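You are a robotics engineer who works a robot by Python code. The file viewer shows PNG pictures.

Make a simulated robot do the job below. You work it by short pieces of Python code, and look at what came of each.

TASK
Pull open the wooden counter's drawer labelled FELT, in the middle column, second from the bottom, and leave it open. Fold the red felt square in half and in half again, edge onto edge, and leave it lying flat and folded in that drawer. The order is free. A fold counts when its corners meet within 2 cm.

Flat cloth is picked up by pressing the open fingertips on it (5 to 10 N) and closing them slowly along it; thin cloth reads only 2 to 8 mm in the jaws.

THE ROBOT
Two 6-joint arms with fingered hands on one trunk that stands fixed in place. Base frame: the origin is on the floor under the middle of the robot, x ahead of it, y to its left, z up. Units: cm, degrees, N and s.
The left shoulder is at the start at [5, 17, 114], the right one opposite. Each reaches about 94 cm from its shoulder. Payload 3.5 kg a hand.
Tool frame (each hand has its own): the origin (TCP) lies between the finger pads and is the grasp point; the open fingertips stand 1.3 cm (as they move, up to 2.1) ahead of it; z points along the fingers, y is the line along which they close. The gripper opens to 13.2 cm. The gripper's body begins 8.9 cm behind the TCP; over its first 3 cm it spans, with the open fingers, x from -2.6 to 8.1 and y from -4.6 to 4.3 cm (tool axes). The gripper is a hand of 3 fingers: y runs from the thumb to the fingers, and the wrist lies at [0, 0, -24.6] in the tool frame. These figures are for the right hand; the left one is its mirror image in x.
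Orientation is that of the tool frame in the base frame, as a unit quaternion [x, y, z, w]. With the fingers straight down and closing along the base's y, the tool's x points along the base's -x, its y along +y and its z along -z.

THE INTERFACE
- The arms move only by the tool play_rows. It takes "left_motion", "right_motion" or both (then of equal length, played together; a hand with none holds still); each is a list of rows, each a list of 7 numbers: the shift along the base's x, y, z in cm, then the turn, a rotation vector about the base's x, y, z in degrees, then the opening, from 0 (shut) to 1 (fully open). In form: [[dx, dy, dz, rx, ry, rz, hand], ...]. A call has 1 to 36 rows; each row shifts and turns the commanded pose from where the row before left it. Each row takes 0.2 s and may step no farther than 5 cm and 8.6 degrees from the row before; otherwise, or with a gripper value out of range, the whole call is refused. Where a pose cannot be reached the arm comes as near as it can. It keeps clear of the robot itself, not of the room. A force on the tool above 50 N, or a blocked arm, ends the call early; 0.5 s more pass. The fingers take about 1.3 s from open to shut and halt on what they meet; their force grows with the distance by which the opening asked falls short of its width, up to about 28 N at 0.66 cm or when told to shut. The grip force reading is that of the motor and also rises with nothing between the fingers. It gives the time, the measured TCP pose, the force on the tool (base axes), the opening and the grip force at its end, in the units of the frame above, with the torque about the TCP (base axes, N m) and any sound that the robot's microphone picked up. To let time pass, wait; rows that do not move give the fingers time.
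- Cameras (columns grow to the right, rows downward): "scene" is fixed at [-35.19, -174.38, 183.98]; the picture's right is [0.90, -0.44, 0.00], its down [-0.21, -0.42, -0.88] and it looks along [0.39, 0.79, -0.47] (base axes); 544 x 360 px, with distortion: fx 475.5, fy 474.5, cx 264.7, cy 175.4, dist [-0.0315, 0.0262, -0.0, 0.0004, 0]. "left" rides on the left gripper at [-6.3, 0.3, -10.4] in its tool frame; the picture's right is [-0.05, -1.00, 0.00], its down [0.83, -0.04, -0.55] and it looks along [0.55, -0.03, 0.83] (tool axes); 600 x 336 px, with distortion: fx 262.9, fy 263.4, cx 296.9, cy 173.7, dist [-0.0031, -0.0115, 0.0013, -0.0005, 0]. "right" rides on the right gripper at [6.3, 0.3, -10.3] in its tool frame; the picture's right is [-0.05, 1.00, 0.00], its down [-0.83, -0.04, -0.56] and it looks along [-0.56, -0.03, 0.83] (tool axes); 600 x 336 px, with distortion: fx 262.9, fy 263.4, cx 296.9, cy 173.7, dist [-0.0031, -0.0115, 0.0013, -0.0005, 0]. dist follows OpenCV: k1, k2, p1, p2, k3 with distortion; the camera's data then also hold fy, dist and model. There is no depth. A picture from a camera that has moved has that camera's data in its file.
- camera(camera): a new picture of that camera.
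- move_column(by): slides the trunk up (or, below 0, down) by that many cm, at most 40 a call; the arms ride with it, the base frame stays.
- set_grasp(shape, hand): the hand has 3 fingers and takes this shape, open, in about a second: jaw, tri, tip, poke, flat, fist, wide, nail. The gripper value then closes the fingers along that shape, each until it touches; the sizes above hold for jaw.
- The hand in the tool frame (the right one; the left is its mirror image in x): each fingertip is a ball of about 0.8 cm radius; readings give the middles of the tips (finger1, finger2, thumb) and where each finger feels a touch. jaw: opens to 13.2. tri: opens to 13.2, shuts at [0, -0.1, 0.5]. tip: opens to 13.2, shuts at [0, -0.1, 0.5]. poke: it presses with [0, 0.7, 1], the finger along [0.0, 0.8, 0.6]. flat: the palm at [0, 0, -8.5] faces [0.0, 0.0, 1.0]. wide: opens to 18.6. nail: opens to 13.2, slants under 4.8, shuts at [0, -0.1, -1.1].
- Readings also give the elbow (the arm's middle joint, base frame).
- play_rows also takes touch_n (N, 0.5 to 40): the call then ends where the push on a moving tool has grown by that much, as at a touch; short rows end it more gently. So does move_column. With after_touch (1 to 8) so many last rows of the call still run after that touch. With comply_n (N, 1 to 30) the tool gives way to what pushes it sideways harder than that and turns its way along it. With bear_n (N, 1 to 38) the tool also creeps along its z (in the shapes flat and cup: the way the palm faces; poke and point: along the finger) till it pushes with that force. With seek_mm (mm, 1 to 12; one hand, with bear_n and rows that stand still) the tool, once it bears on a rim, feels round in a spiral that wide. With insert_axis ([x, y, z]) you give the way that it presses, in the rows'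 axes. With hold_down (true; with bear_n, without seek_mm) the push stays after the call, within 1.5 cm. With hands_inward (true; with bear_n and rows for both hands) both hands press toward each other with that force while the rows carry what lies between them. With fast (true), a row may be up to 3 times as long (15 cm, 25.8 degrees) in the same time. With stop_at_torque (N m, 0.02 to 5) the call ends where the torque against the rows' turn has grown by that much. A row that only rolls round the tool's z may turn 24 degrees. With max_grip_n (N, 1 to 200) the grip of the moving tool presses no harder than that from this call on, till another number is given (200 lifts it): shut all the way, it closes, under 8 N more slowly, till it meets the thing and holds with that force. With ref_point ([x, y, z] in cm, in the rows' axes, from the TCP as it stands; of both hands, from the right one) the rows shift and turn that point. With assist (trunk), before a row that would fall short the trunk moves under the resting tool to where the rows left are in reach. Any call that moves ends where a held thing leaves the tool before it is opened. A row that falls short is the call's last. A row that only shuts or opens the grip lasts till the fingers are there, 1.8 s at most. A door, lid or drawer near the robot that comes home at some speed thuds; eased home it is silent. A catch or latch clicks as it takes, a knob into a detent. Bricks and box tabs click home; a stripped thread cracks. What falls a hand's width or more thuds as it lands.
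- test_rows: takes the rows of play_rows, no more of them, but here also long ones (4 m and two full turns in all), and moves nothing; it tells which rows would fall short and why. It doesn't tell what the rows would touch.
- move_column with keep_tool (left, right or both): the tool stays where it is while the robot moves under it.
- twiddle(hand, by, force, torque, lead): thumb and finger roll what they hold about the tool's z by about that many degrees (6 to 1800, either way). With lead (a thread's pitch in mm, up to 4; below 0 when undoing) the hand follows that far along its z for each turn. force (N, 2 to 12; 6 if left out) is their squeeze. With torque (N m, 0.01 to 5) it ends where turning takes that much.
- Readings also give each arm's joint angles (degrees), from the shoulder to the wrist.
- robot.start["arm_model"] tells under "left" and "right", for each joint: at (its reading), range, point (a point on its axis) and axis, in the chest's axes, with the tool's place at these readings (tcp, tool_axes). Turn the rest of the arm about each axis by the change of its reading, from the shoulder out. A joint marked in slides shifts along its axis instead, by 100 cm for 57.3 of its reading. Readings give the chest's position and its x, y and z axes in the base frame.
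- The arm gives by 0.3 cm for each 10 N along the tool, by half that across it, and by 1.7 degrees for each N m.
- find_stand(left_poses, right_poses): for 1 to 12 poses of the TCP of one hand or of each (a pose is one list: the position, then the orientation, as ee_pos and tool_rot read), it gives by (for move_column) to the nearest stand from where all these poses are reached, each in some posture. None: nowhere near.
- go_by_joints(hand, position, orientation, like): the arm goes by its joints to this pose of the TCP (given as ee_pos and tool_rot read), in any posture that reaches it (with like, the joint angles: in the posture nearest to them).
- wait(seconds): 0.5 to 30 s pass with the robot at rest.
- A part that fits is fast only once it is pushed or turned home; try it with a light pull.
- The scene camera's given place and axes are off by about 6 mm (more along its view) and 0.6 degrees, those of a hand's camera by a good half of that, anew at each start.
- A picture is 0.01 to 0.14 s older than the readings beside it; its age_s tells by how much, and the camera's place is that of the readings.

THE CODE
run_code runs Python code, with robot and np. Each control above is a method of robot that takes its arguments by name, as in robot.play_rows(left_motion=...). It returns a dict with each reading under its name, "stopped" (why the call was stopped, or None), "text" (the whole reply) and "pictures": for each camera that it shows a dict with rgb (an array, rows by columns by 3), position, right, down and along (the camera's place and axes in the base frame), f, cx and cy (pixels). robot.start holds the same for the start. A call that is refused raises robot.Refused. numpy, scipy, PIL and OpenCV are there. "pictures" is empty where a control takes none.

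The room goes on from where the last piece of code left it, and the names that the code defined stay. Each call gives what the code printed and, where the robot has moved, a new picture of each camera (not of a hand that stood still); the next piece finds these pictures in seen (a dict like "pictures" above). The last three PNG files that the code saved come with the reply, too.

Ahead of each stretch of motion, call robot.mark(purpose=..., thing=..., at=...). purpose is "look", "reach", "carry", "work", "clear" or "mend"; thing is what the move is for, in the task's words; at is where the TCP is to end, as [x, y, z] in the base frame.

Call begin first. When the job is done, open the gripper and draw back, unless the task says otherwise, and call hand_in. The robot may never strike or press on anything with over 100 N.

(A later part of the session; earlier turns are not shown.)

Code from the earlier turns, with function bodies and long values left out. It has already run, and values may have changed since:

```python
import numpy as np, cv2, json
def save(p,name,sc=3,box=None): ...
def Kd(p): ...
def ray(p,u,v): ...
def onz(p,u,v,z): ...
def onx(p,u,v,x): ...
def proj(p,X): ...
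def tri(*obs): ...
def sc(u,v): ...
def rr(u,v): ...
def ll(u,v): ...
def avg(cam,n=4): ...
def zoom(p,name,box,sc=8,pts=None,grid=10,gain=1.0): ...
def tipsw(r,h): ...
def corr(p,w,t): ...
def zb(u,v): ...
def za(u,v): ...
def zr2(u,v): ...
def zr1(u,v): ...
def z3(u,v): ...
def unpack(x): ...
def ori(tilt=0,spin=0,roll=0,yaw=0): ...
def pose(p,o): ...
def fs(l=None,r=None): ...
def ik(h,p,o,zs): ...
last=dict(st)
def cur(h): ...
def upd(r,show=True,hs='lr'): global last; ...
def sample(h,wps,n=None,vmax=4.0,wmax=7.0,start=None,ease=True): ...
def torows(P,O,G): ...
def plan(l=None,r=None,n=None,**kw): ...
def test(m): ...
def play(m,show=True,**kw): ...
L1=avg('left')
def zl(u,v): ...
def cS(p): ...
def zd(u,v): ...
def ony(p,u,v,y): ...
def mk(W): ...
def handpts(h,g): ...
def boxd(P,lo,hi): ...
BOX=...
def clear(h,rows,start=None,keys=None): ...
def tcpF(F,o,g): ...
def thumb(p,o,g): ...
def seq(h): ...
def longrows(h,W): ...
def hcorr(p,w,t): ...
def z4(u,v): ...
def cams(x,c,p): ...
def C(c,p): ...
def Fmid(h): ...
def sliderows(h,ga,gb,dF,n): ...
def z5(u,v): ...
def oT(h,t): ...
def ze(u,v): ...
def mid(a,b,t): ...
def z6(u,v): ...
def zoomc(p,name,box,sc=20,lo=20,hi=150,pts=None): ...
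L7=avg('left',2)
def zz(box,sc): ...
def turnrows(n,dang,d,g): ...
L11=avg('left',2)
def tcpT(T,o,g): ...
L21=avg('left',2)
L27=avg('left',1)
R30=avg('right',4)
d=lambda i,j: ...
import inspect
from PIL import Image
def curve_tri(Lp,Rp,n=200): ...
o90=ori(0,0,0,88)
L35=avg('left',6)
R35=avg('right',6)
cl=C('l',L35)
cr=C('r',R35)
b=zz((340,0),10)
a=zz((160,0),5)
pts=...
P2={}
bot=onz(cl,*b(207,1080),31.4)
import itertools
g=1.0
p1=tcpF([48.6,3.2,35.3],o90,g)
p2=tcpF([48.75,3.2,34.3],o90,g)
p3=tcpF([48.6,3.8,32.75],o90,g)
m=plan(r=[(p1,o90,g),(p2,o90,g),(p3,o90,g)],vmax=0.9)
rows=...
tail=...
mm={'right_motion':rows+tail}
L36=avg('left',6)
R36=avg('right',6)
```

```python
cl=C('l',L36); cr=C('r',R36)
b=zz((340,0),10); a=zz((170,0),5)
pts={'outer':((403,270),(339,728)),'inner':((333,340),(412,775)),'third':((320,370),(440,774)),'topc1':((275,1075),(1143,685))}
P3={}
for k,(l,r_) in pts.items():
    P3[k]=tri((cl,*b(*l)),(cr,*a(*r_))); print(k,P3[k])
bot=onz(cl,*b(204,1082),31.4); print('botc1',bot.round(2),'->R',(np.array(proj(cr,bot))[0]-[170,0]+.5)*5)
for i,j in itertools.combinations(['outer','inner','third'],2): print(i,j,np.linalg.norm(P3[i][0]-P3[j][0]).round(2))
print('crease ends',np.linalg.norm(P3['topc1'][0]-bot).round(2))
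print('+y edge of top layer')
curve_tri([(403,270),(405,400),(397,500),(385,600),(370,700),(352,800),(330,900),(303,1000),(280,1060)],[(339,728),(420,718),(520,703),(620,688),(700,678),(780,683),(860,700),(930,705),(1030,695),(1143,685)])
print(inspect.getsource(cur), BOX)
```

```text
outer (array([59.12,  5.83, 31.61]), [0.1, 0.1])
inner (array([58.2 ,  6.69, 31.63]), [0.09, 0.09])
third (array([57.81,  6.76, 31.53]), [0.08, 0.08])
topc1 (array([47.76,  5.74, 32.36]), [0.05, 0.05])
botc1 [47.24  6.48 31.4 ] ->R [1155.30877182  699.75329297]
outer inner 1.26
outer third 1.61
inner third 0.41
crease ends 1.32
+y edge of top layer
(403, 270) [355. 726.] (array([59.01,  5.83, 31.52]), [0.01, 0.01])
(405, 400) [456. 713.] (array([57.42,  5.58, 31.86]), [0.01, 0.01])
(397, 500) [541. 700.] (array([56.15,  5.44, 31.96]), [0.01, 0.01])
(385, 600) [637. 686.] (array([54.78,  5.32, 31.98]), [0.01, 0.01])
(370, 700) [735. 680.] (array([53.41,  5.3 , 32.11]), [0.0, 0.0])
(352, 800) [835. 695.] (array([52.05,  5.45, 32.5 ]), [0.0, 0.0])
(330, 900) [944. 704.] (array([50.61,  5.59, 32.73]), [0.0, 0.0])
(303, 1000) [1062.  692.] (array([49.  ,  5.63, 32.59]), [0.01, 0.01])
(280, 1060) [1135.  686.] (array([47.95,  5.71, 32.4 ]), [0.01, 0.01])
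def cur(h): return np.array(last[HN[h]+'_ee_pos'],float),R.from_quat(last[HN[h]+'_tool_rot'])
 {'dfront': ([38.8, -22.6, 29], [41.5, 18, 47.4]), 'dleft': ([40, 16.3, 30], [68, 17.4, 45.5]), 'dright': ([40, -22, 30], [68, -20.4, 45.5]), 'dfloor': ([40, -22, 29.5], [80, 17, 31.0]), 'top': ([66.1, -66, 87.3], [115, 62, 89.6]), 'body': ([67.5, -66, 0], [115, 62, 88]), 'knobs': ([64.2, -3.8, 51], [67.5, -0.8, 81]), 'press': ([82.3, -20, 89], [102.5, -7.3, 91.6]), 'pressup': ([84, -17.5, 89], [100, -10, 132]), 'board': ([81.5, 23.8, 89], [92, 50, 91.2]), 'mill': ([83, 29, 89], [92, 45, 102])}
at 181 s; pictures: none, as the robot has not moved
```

```python
import re
G_=dict(globals())
print([k for k in G_ if re.match(r'^[LRS]\d+',k)])
for k,v in G_.items():
    if k.startswith('_'): continue
    if isinstance(v,np.ndarray) and v.size<=15: print(k,np.round(v,2).tolist())
    elif isinstance(v,(dict,list)) and len(str(v))<420 and k not in('pts',): print(k,v)
L37=avg('left',16)
zoomc(L37,'l_z.png',(362,15,402,50),30,lo=10,hi=110)
q=L37['rgb'].astype(int)
np.set_printoptions(linewidth=220)
print('R'); print(q[22:38,370:386,0]); print('G'); print(q[22:38,370:386,1]); print('B'); print(q[22:38,370:386,2])
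```

```text
3', 'L34', 'R34', 'L35', 'R35', 'L36', 'R36']
KR {(0, 1): (398.3, 114.5), (0, 2): (380.7, 94.1), (0, 3): (366.5, 77.7), (0, 4): (354.5, 64.1), (1, 2): (557.1, 85.5), (1, 3): (513.3, 70.1), (1, 4): (476.3, 57.5), (-1, 1): (188.7, 125.7), (-1, 2): (206.9, 103.9), (-1, 3): (222.1, 86.1), (-1, 4): (234.9, 71.3)}
KL {(1, 0): (192.83333333333334, 23.833333333333332), (0, 0): (509.5, 42.833333333333336)}
edgeR [(179.5, 203.1), (225.5, 201.1), (283.5, 198.7), (321.5, 197.1), (403.5, 193.5)]
edgeL [(99.5, 19.5), (232.83333333333334, 24.833333333333332), (332.8333333333333, 30.5), (466.1666666666667, 39.166666666666664), (566.1666666666666, 47.5)]
edgeS [(385.33333333333337, 217.0), (321.1666666666667, 166.5)]
tipS [(279.3, 133.7), (283.8, 132.8), (299.6, 146.8)]
out [-40.0, -40.0, -30.0, -30.0]
ps [[65.2, -2.3, 37.2, 0.8681627791959909, -0.1308854423858668, 0.3159854101251621, -0.3596047974904982], [33.0, -2.3, 37.2, 0.8681627791959909, -0.1308854423858668, 0.3159854101251621, -0.3596047974904982]]
SH {'l': array([ 5.  , 17.05]), 'r': array([  5.  , -16.95])}
t [[1.18, 6.84, 0.49], [-1.22, 6.9, 0.61], [0.02, -7.09, 0.46]]
HN {'l': 'left', 'r': 'right'}
OPEN {'l': 0.8, 'r': 1.0}
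KN [65.15, -2.34, 37.2]
zK [0.64, -0.54, -0.54]
pre [57.44, 4.16, 43.7]
G [65.15, -2.15, 37.3]
p [62.85, 4.73, 102.04]
steps [(0.1, 33, -0.5, 34.6), (0.15, 27, -0.6, 34.25), (0.2, 21, -0.7, 33.9), (0.26, 15, -0.8, 33.55), (0.33, 10, -0.9, 33.3), (0.4, 6, -0.9, 33.1)]
row [0.46629874177367014, -0.3516314278706494, 0.2793605677308335, 0.9964704734842496, -0.22786209249983208, -1.2100560051244627, 0.42]
YG {'l': 17.6, 'r': -1.5}
hov {'l': array([66.35942768, 17.81327049, 90.73898417]), 'r': array([66.37564193, -1.91564323, 90.73898417])}
FN ['NL', 'NR', 'FL', 'FR']
tg [66.82, 5.68, 89.9]
qs [(500, 722), (515, 480), (540, 150), (1092, 400)]
YH {'l': 17.6, 'r': -1.4}
pe {'l': array([78.6, 16.9, 91.9]), 'r': array([75.3 , -1.85, 91.9 ])}
pl [80.41, 16.76, 92.5]
pr [77.28, -2.13, 92.33]
w [-8.72, 0.11, -1.49]
pL [75.0, 22.5, 101.0]
hv [65.42, 5.68, 92.2]
O [73.99, 11.07, 105.85]
Ot [6.57, 0.76, -10.99]
dt [-0.77, 0.06, 0.63]
A {'far crease': (array([78.64, 11.15, 91.97]), [0.01, 0.01]), 'crease2 at crease1': (array([69.41, 11.66, 92.46]), [0.06, 0.09, 0.04]), 'S bend': (array([74.98, 11.9 , 91.71]), [0.22, 0.22]), 'held crease': (array([74.26, 11.73, 96.81]), [0.07, 0.07]), 'outer corner': (array([73.79,  1.64, 97.3 ]), [0.05, 0.05]), 'inner corner': (array([75.16,  1.42, 97.42]), [0.04, 0.04])}
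gs [0.97, 0.93, 0.9, 0.87, 0.84]
pp [75.93, 4.1, 95.81]
wr [(array([65.41980243,  5.68042499, 92.19539345]), Rotation.from_matrix(array([[ 0.06975647,  0.64122181,  0.7641784 ],
                            [ 0.99756405, -0.0448386 , -0.05343656],
                            [-0.        ,  0.76604444, -0.64278761]])), 0.4)]
T [76.03, 1.96, 91.45]
p0 [53.44, -4.36, 33.06]
gsq [0.2, np.float64(0.23), np.float64(0.26), np.float64(0.29000000000000004), np.float64(0.32), np.float64(0.35), np.float64(0.38), np.float64(0.41000000000000003), np.float64(0.44), np.float64(0.47000000000000003), np.float64(0.5), 0.5, 0.5, 0.5]
rls [5, np.float64(4.8), np.float64(4.6), np.float64(4.4), np.float64(4.2), np.float64(4.0), np.float64(3.8), np.float64(3.5999999999999996), np.float64(3.4), np.float64(3.2), np.float64(3.0), 1.5, 0.3, 0.3]
tls [9, 9, 9, 9, 9, 9, 9, 9, 9, 9, 9, 8.5, 8, 8]
pLp [55, 22, 80]
F0 [53.52, -0.36, 34.77]
Gs [0, 0.1, 0.15, 0.2, 0.26, 0.33, 0.4]
Q {'outer corner': (array([60.4 ,  6.01, 31.35]), [0.02, 0.02]), 'inner corner': (array([59.86,  6.8 , 31.34]), [0.06, 0.06]), 'top crease1 end': (array([49.21,  7.11, 32.45]), [0.1, 0.1]), 'bottom crease1 end': (array([47.92,  6.77, 31.34]), [0.02, 0.02]), 'crease2 free end': (array([59.06, -5.19, 33.71]), [0.02, 0.02]), 'crease2 near end': (array([47.93, -4.35, 32.02]), [0.07, 0.07])}
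Tq [57.7, -3.9]
Fq [50.7, 5.1]
cq [54.2, 0.6]
P {'outer': (array([60.51,  5.64, 31.71]), [0.03, 0.03]), 'inner': (array([59.82,  6.56, 31.66]), [0.08, 0.08]), 'third': (array([58.76,  6.71, 31.41]), [0.04, 0.04]), 'topc1': (array([49.2 ,  6.91, 32.07]), [0.13, 0.13]), 'botc1': (array([47.94,  6.81, 31.42]), [0.1, 0.1]), 'c2': (array([59.07, -5.92, 31.39]), [0.02, 0.02])}
seenv {13.2: [[1.26, 7.42, 0.48], [-1.18, 7.33, 0.48], [-0.07, -7.52, 0.43]], 10.9: [[1.19, 6.39, 0.5], [-1.23, 6.35, 0.49], [0.03, -6.46, 0.36]], 9.2: [[1.22, 5.36, 0.51], [-1.18, 5.47, 0.52], [0.01, -5.67, 0.38]], 12.2: [[1.18, 6.84, 0.49], [-1.22, 6.9, 0.61], [0.02, -7.09, 0.46]]}
pF [54.2, 4.59, 33.5]
F [0.4, -0.4, 0.4]
P2 {'outer': (array([58.85,  5.82, 31.72]), [0.07, 0.07]), 'inner': (array([58.16,  6.73, 31.61]), [0.01, 0.01]), 'third': (array([57.85,  6.82, 31.44]), [0.06, 0.06]), 'topc1': (array([47.74,  5.61, 32.96]), [0.06, 0.06])}
bot [47.24, 6.48, 31.4]
p1 [56.0, 2.94, 35.8]
p2 [56.15, 2.94, 34.8]
p3 [56.0, 3.54, 33.25]
tail [[0, 0, 0, 0, 0, 0, 1.0], [0, 0, 0, 0, 0, 0, 1.0], [0, 0, 0.4, 0, 0, 0, 1.0], [0, 0, 0.8, 0, 0, 0, 1.0], [-0.2, 0, 1.3, 0, 0, 0, 1.0], [-0.5, 0, 1.6, 0, 0, 0, 1.0], [-0.5, 0, 1.2, 0, 0, 0, 1.0]]
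P3 {'outer': (array([59.12,  5.83, 31.61]), [0.1, 0.1]), 'inner': (array([58.2 ,  6.69, 31.63]), [0.09, 0.09]), 'third': (array([57.81,  6.76, 31.53]), [0.08, 0.08]), 'topc1': (array([47.76,  5.74, 32.36]), [0.05, 0.05])}
R
[[136 132 130 126 125 125 125 126 126 126 125 125 125 126 128 130]
 [134 132 128 125 122 121 119 119 119 118 115 113 112 113 114 115]
 [132 127 124 121 118 116 113 110 106 105 103 101  99  96  97  96]
 [129 125 121 119 115 110 107 102  97  96  95  93  90  86  86  85]
 [127 124 120 117 110 105 101  97  92  90  83  83  82  80  79  79]
 [123 119 115 112 106  99  94  86  80  76  66  64  66  67  69  70]
 [121 117 112 108 100  94  88  80  73  71  64  64  67  69  71  73]
 [119 114 109 102  95  89  84  74  66  65  63  65  68  70  71  74]
 [116 111 104  96  88  83  76  65  58  59  61  65  68  70  71  74]
 [112 104  98  90  83  78  67  59  56  58  61  64  67  69  71  73]
 [107  97  91  86  82  75  64  58  55  56  60  65  67  69  70  72]
 [ 98  87  81  79  78  72  65  59  56  54  59  64  67  68  70  72]
 [ 89  81  73  64  61  64  64  61  59  59  62  65  67  69  70  72]
 [ 87  80  70  64  63  66  66  63  61  61  63  66  67  68  69  72]
 [ 85  75  62  61  65  67  67  63  60  58  61  65  66  68  69  72]
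 [ 86  72  54  60  65  66  66  62  58  54  58  65  67  68  70  72]]
G
[[99 97 95 93 92 91 92 92 93 93 92 93 92 93 95 97]
 [98 96 94 91 89 88 87 87 87 86 84 82 82 82 84 85]
 [97 93 90 88 86 84 82 79 76 75 74 72 71 69 70 70]
 [94 91 88 86 83 79 76 72 68 68 67 66 63 60 60 60]
 [93 91 88 86 79 75 71 68 64 61 54 52 52 50 50 50]
 [90 87 83 82 76 70 66 60 54 49 36 30 31 31 33 35]
 [89 86 81 78 72 66 62 55 49 45 33 28 29 30 31 32]
 [87 83 79 74 68 63 59 52 44 40 32 28 29 29 30 31]
 [85 81 76 69 63 59 54 45 39 36 31 29 28 28 30 31]
 [81 75 71 65 60 56 47 41 38 35 31 28 28 28 29 31]
 [78 70 66 62 58 53 43 39 35 32 29 28 28 28 29 30]
 [72 63 57 54 52 45 39 34 31 26 26 27 28 28 29 30]
 [64 58 49 37 30 30 30 28 27 26 26 26 27 28 29 30]
 [63 56 45 33 27 28 28 26 25 24 25 27 28 28 28 30]
 [61 50 34 28 27 27 27 25 23 22 23 26 27 28 28 30]
 [62 47 24 25 27 27 27 24 23 18 21 26 27 28 29 30]]
B
[[68 66 65 63 62 61 62 62 63 63 63 63 63 63 65 67]
 [67 66 64 62 60 60 59 59 59 58 56 55 55 55 57 58]
 [66 63 61 59 58 57 55 52 50 50 49 48 47 45 46 46]
 [63 61 59 58 56 53 51 48 44 45 44 44 42 39 40 40]
 [63 62 59 58 53 50 48 45 42 41 36 36 36 35 35 36]
 [60 58 55 55 51 47 44 39 35 33 22 19 21 22 25 26]
 [60 57 55 53 48 44 41 36 31 30 23 21 24 25 26 27]
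 [58 56 53 49 45 42 40 34 28 27 23 23 25 26 27 28]
 [58 55 51 46 41 39 36 28 23 24 23 23 25 26 27 28]
 [55 50 47 43 39 37 30 25 23 23 23 23 25 26 26 28]
 [54 47 45 42 40 36 28 24 22 22 22 23 24 25 26 28]
 [48 42 38 37 36 32 27 23 21 18 20 22 24 25 26 28]
 [42 38 33 23 19 22 22 21 20 20 21 23 24 25 26 28]
 [42 39 32 23 20 22 23 21 20 20 21 24 24 25 26 28]
 [42 35 22 21 22 23 23 21 20 18 20 23 24 25 26 28]
 [43 33 15 19 22 23 23 21 19 15 18 23 24 25 26 27]]
at 181 s; pictures: l_z.png
```

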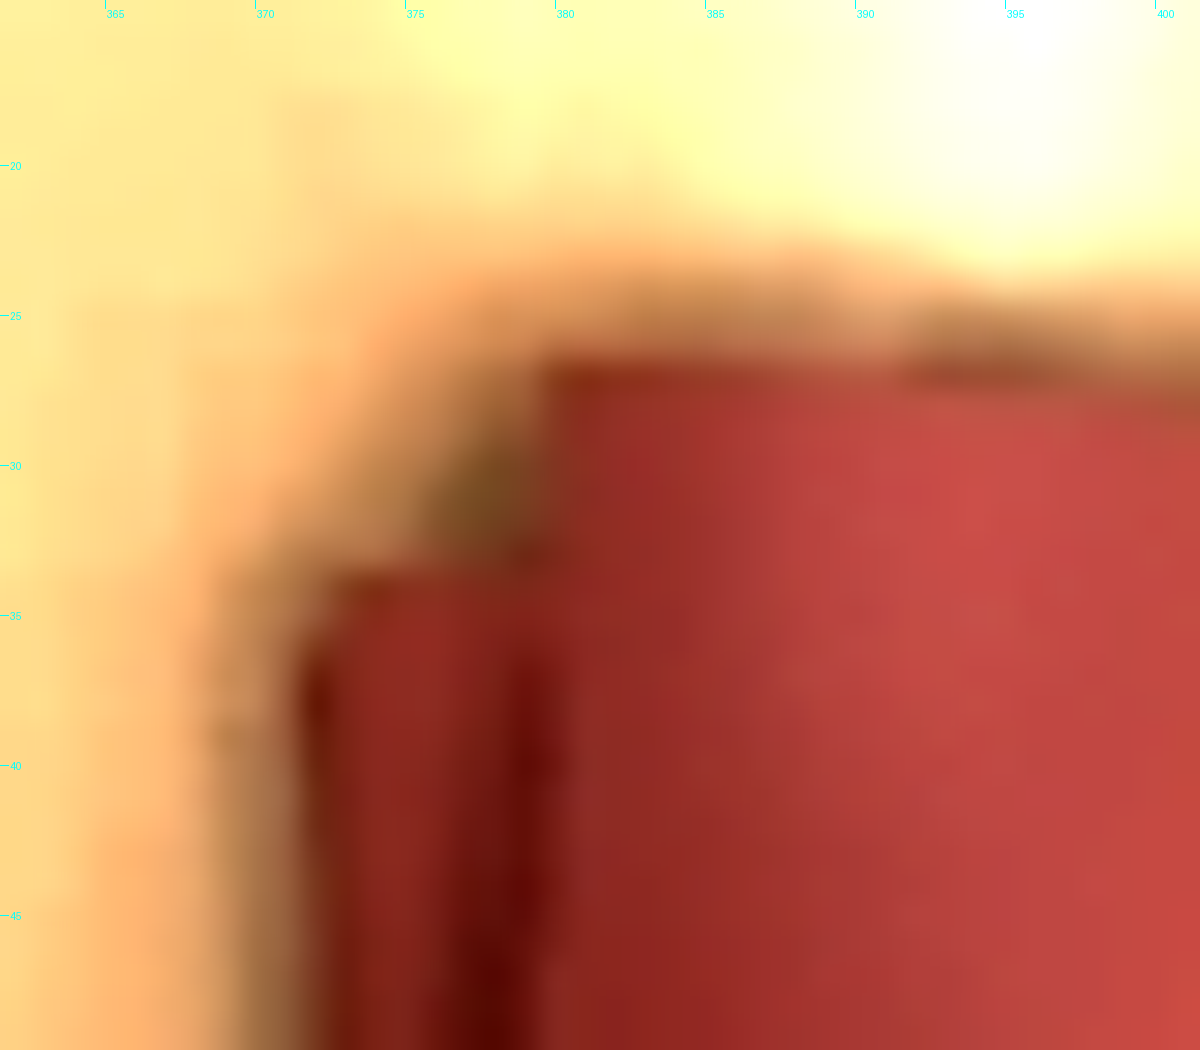

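```python
names=[k for k,v in G_.items() if isinstance(v,dict) and 'rgb' in v]
print(names)
hn=[k for k in names if G_[k]['rgb'].shape[1]==600]
from PIL import ImageDraw
def sheet(ns,fn,cols=6,w=300,h=168):
    im=Image.new('RGB',(cols*w,((len(ns)+cols-1)//cols)*h))
    for i,k in enumerate(ns):
        t_=Image.fromarray(G_[k]['rgb']).resize((w,h)); ImageDraw.Draw(t_).text((4,4),k,fill=(0,255,0)); im.paste(t_,((i%cols)*w,(i//cols)*h))
    im.save(fn)
sheet(hn[:36],'sh1.png'); 
if len(hn)>36: sheet(hn[36:78],'sh2.png')
```

```text
['S', 'Rr', 'L', 'Sc', 'Rc', 'Lc', 'L1', 'R1', 'S1', 'R2', 'S2', 'S2c', 'camT', 'c', 'D1', 'cl', 'L3', 'R3', 'L4', 'R4', 'L5', 'R5', 'S5', 'L6', 'R6', 'S6', 'cr', 'L7', 'R7', 'S7', 'L8', 'S8', 'R8', 'cs', 'L9', 'R9', 'L10', 'R10', 'S10', 'L11', 'R11', 'S11', 'L12', 'R12', 'c2', 'cl2', 'R13', 'L14', 'R14', 'S14', 'L15', 'R15', 'S15', 'L16', 'R16', 'S16', 'L17', 'R17', 'S17', 'L18', 'R18', 'S18', 'L19', 'R19', 'c3', 'c4', 'L20', 'S20', 'L21', 'S21', 'R21', 'R22', 'R23', 'R24', 'R25', 'R26', 'S26', 'L27', 'R27', 'S27', 'L28', 'R28', 'S28', 'L29', 'R29', 'L30', 'R30', 'S30', 'c29', 'l29', 'L31', 'R31', 'S31', 'L32', 'R32', 'L33', 'R33', 'L34', 'R34', 'L35', 'R35', 'L36', 'R36']
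at 181 s; pictures: sh1.png, sh2.png
```

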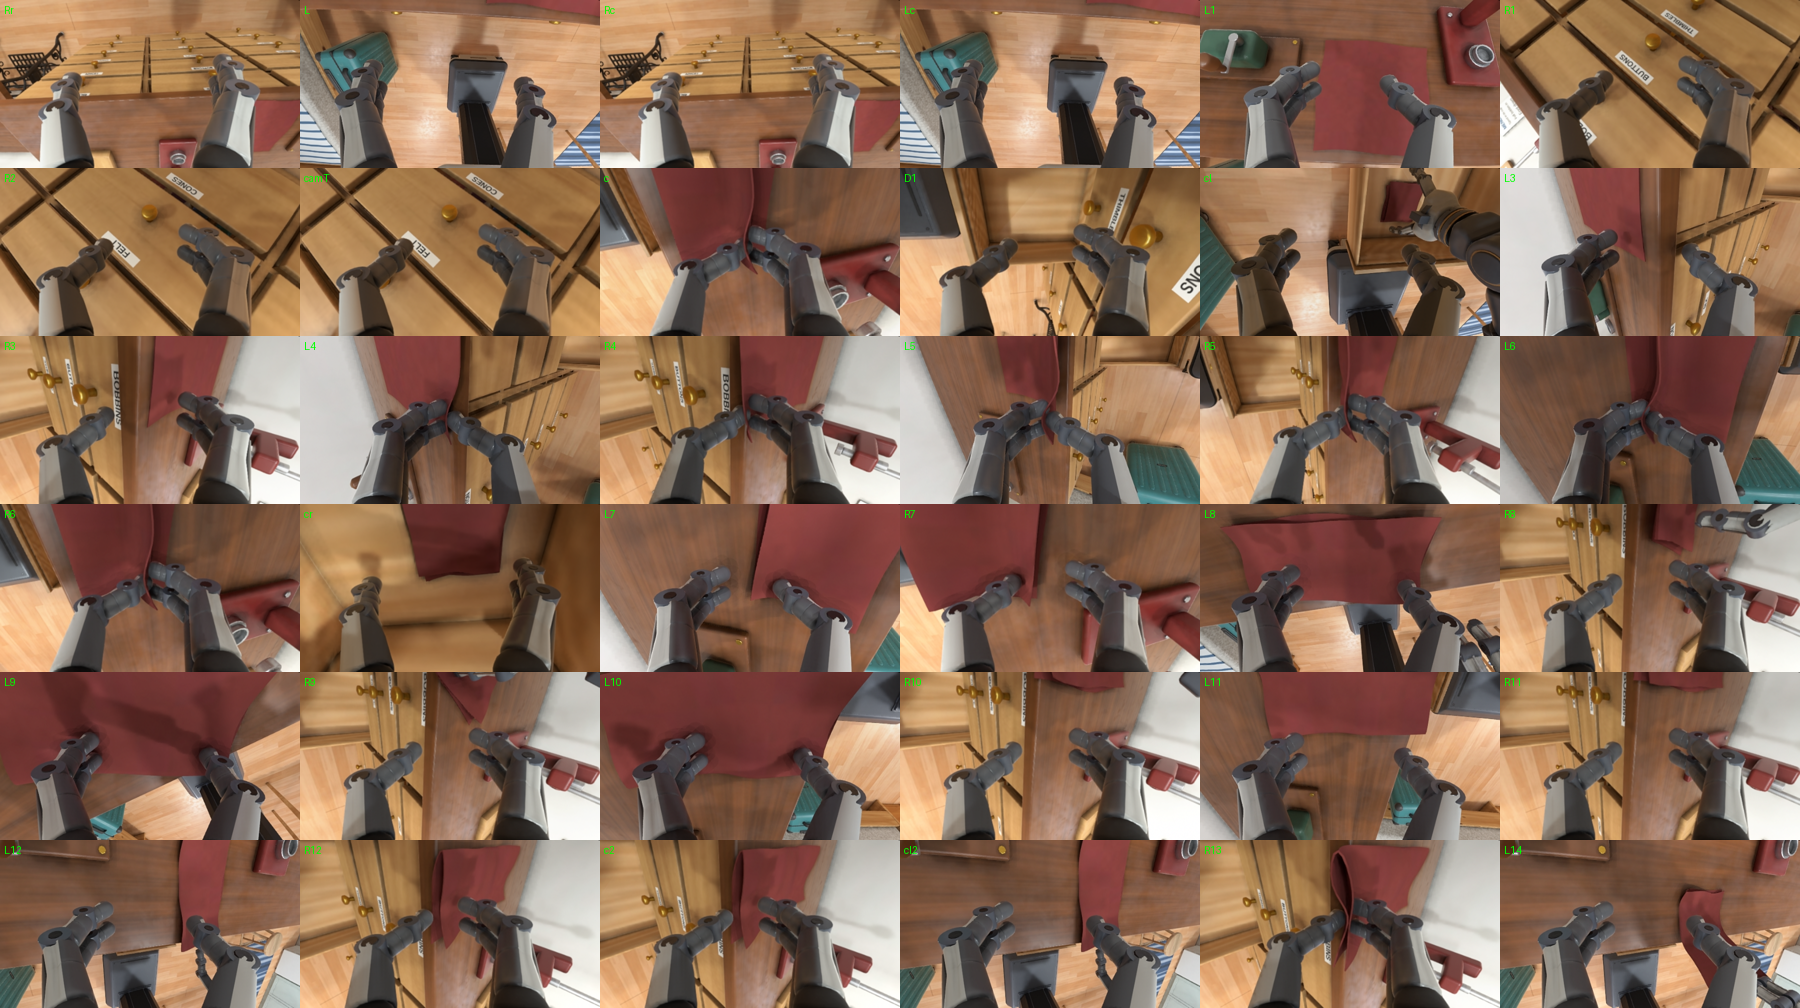

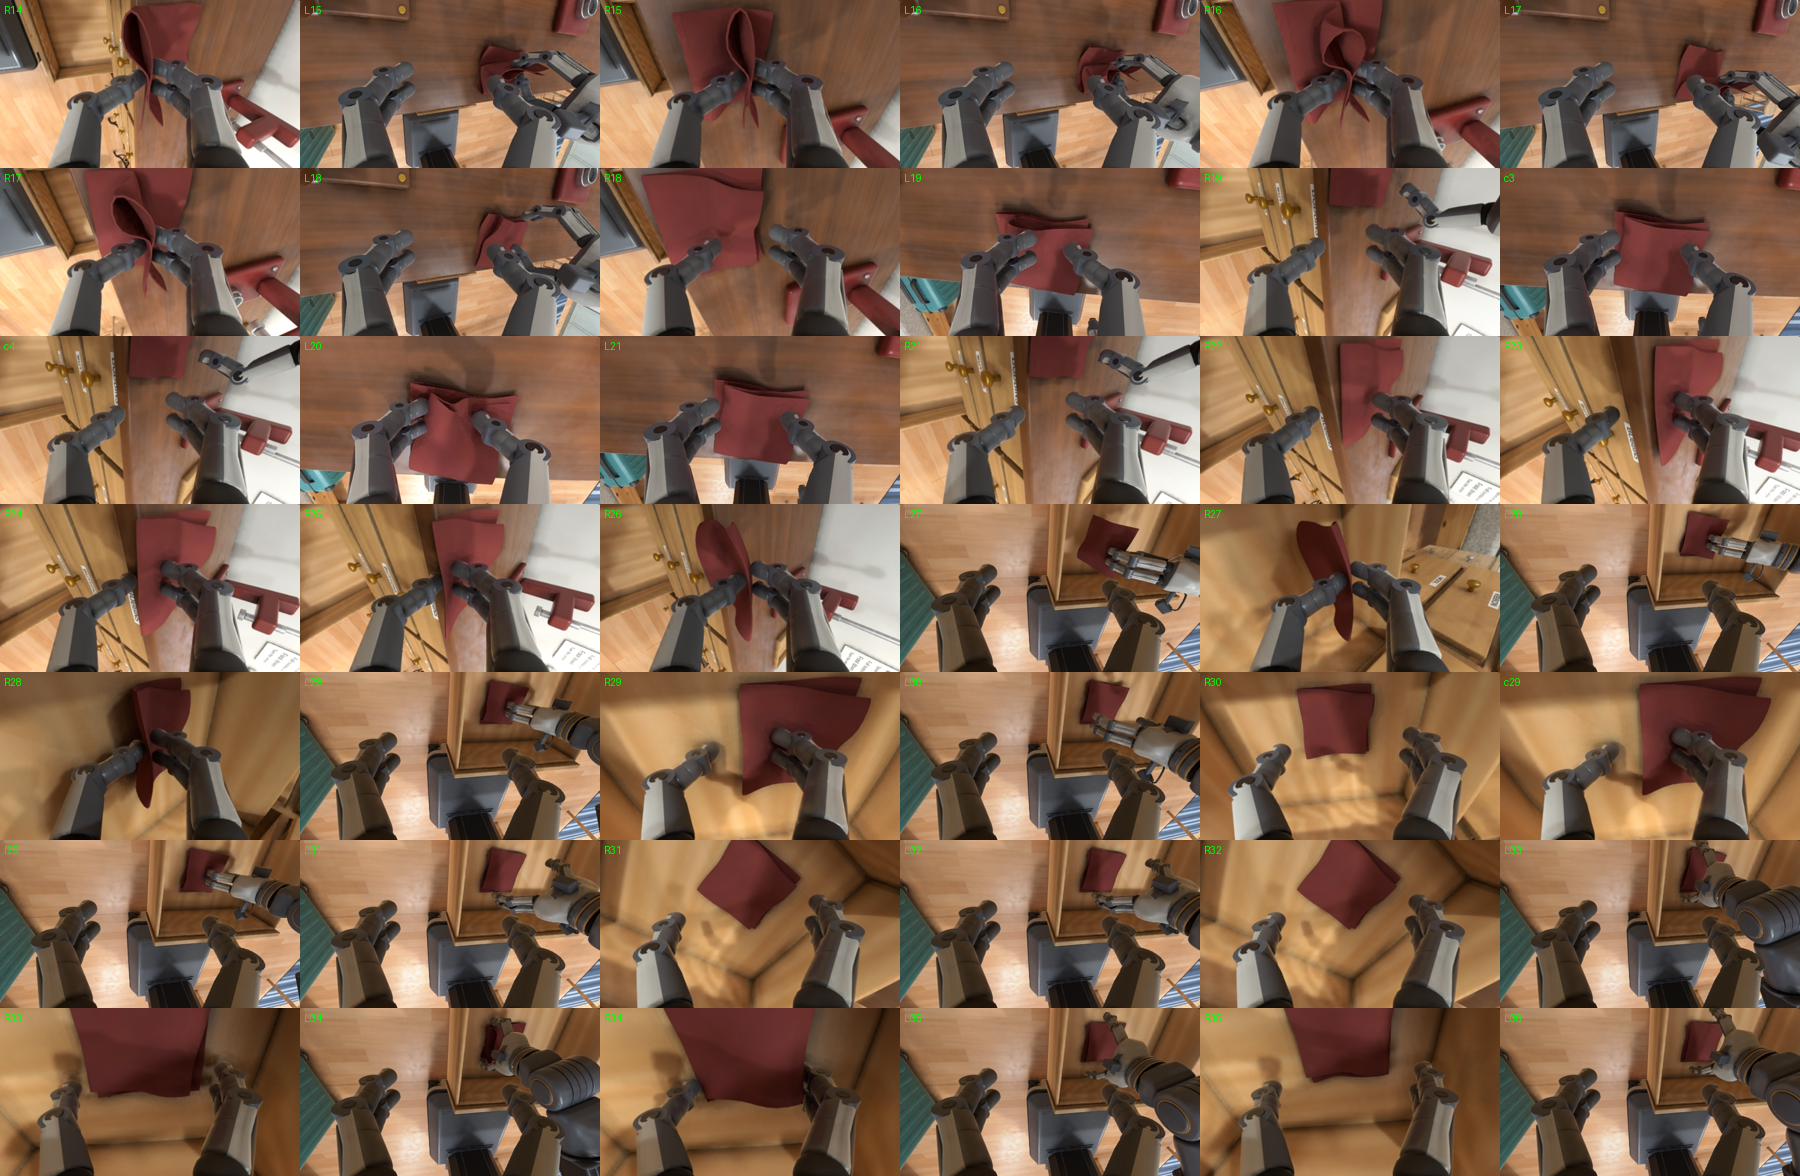

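```python
zoomc(L1,'z1.png',(210,60,480,330),4,lo=20,hi=200)
zoomc(L21,'z2.png',(200,70,440,270),6,lo=20,hi=170)
zoomc(L27,'z3.png',(340,10,490,150),9,lo=10,hi=130)
```

```text
at 181 s; pictures: z1.png, z2.png, z3.png
```

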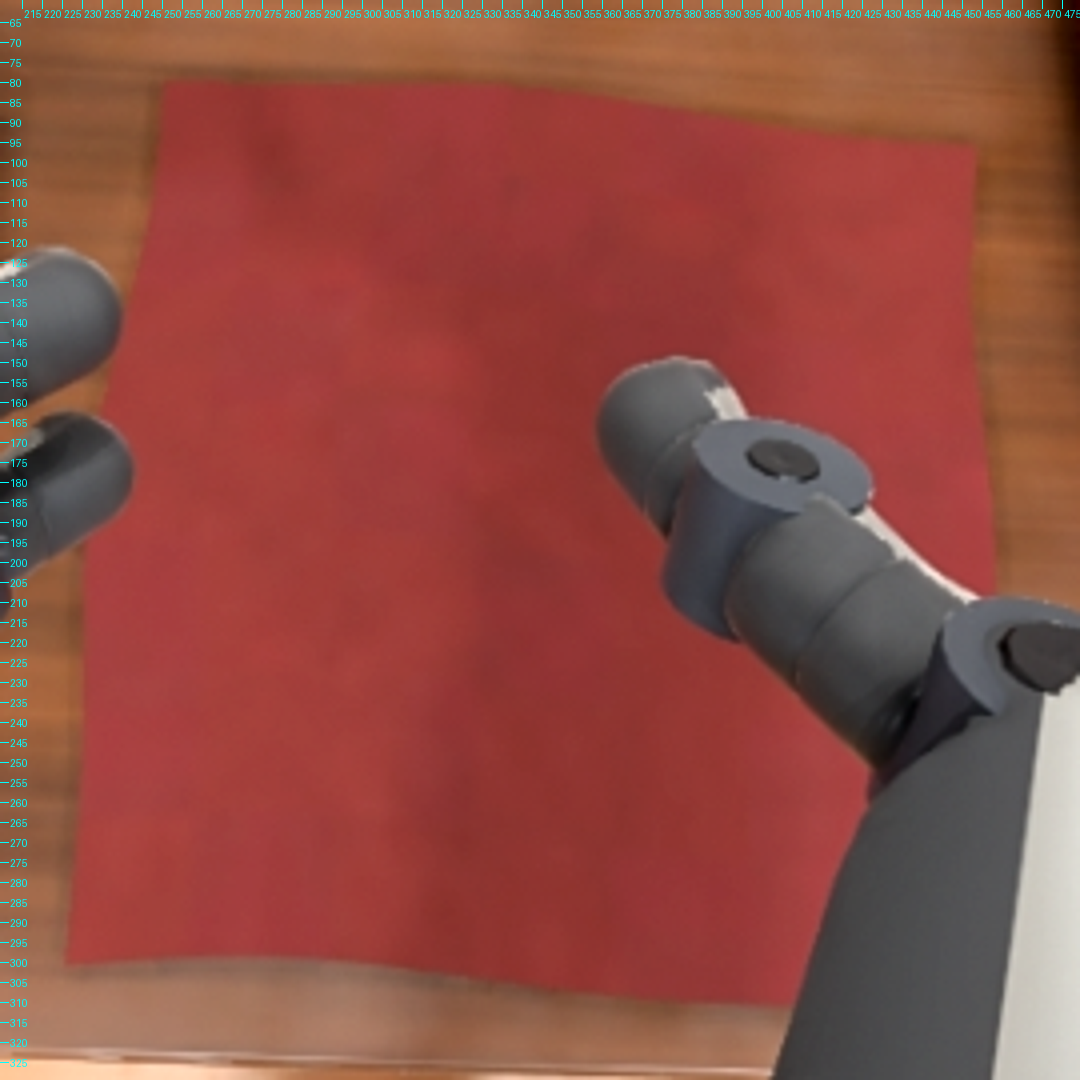

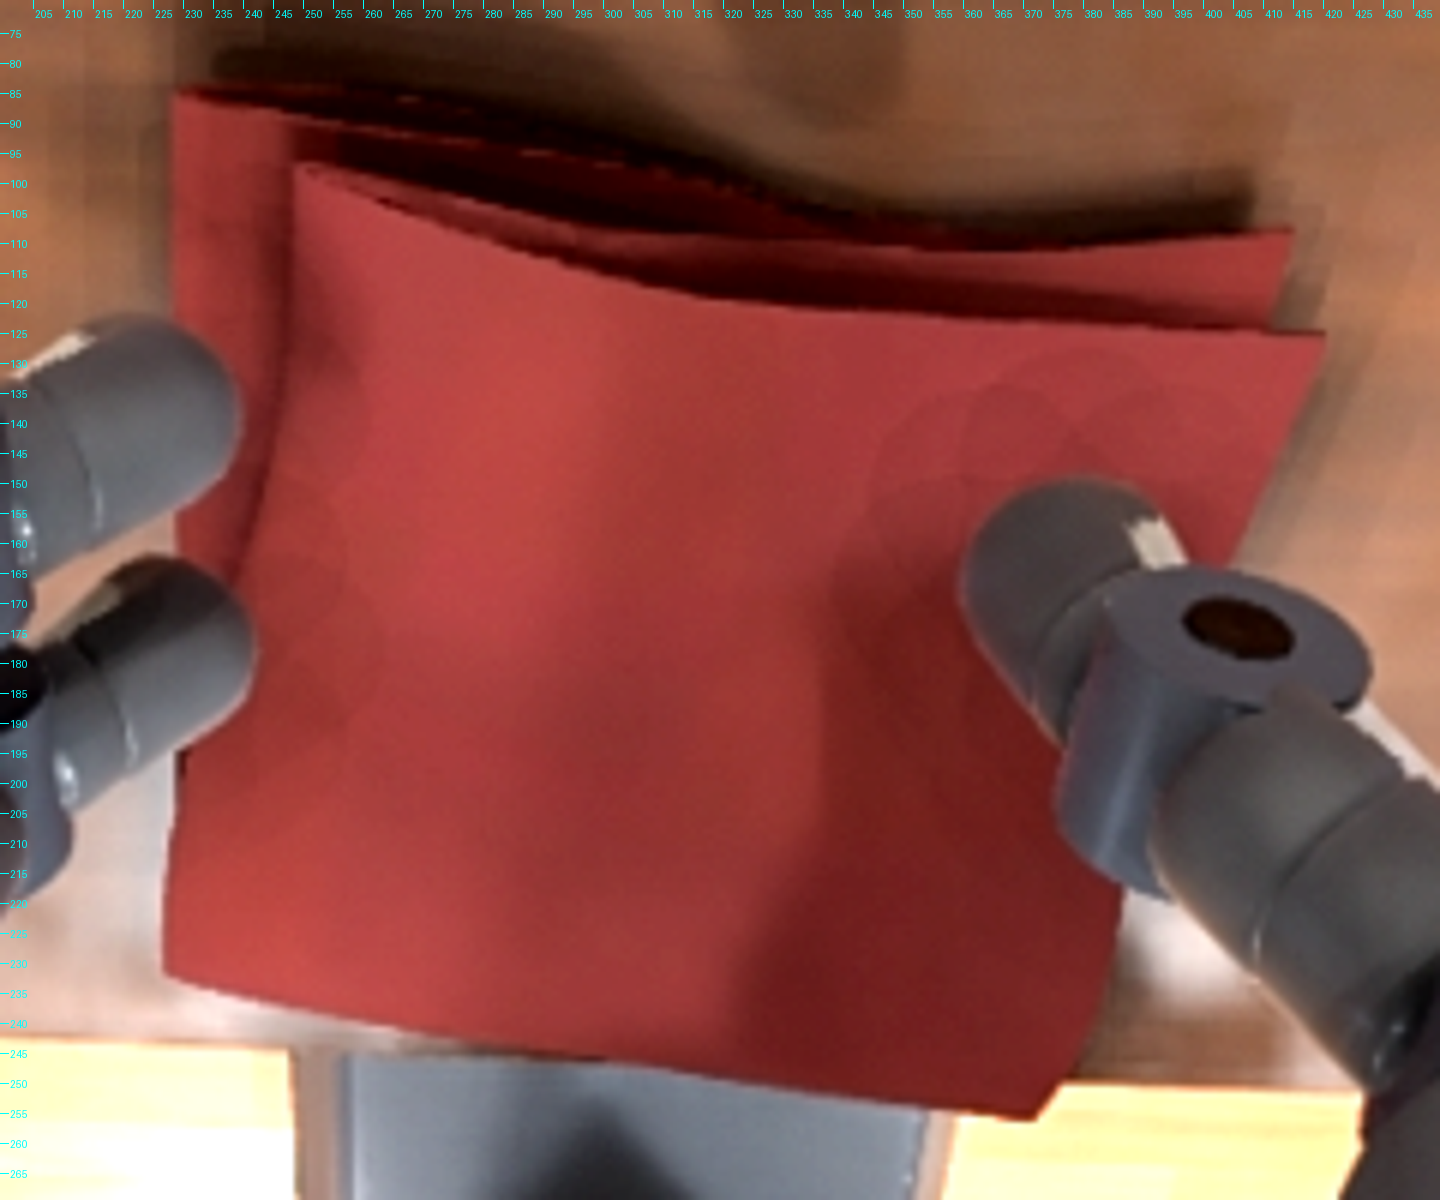

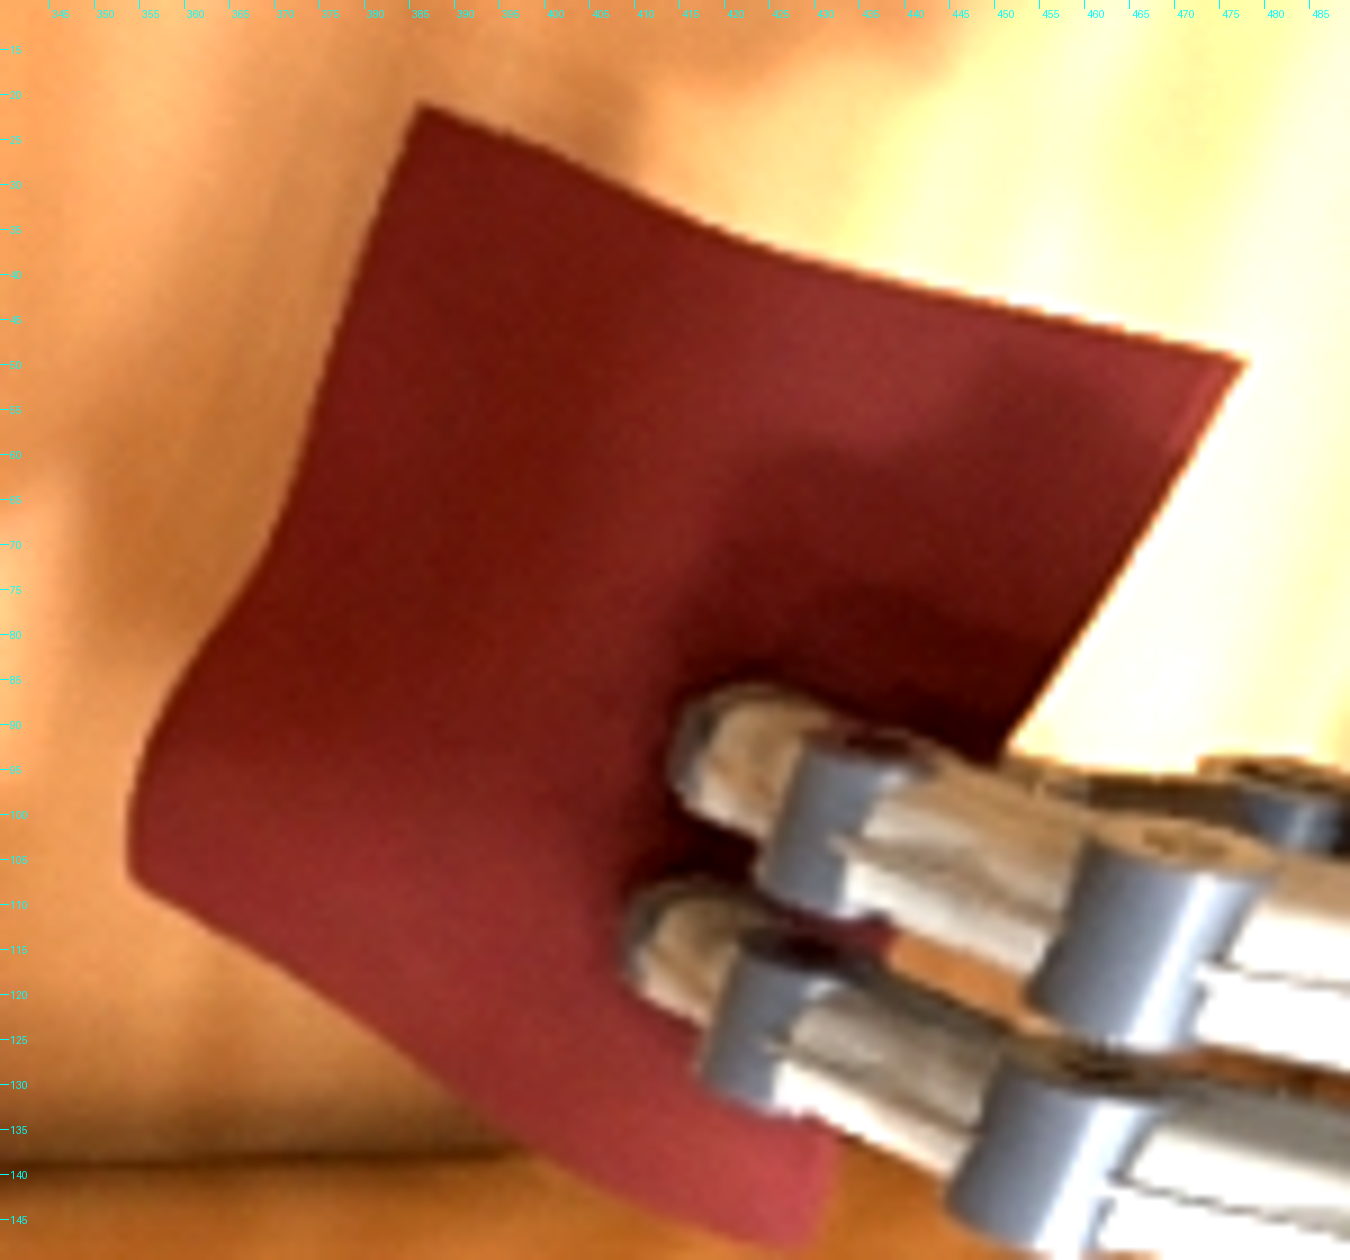

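```python
c1_=C('l',L1); z1=zz((210,60),4)
far=np.array([onz(c1_,*z1(*q),90.2) for q in [(162,80),(350,83),(510,86),(640,103),(780,128),(976,148)]])
left=np.array([onz(c1_,*z1(*q),90.2) for q in [(162,80),(148,220),(105,390),(85,560),(82,720),(66,964)]])
ln=lambda A_:np.linalg.norm(np.diff(A_,axis=0),axis=1).sum()
print(far.round(2),ln(far)); print(left.round(2),ln(left))
zoomc(L7,'z1.png',(290,100,420,230),9,lo=20,hi=170)
zoomc(L11,'z2.png',(100,40,300,180),6,lo=20,hi=170)
zoomc(R30,'z3.png',(170,0,380,190),6,lo=10,hi=140)
```

```text
[[91.8  19.64 90.2 ]
 [92.04 14.18 90.2 ]
 [92.24  9.48 90.2 ]
 [91.93  5.63 90.2 ]
 [91.38  1.48 90.2 ]
 [91.11 -4.4  90.2 ]] 24.10272222445128
[[91.8  19.64 90.2 ]
 [87.39 19.67 90.2 ]
 [82.39 20.41 90.2 ]
 [77.8  20.51 90.2 ]
 [73.8  20.2  90.2 ]
 [68.17 20.04 90.2 ]] 23.70400318131449
at 181 s; pictures: z1.png, z2.png, z3.png
```

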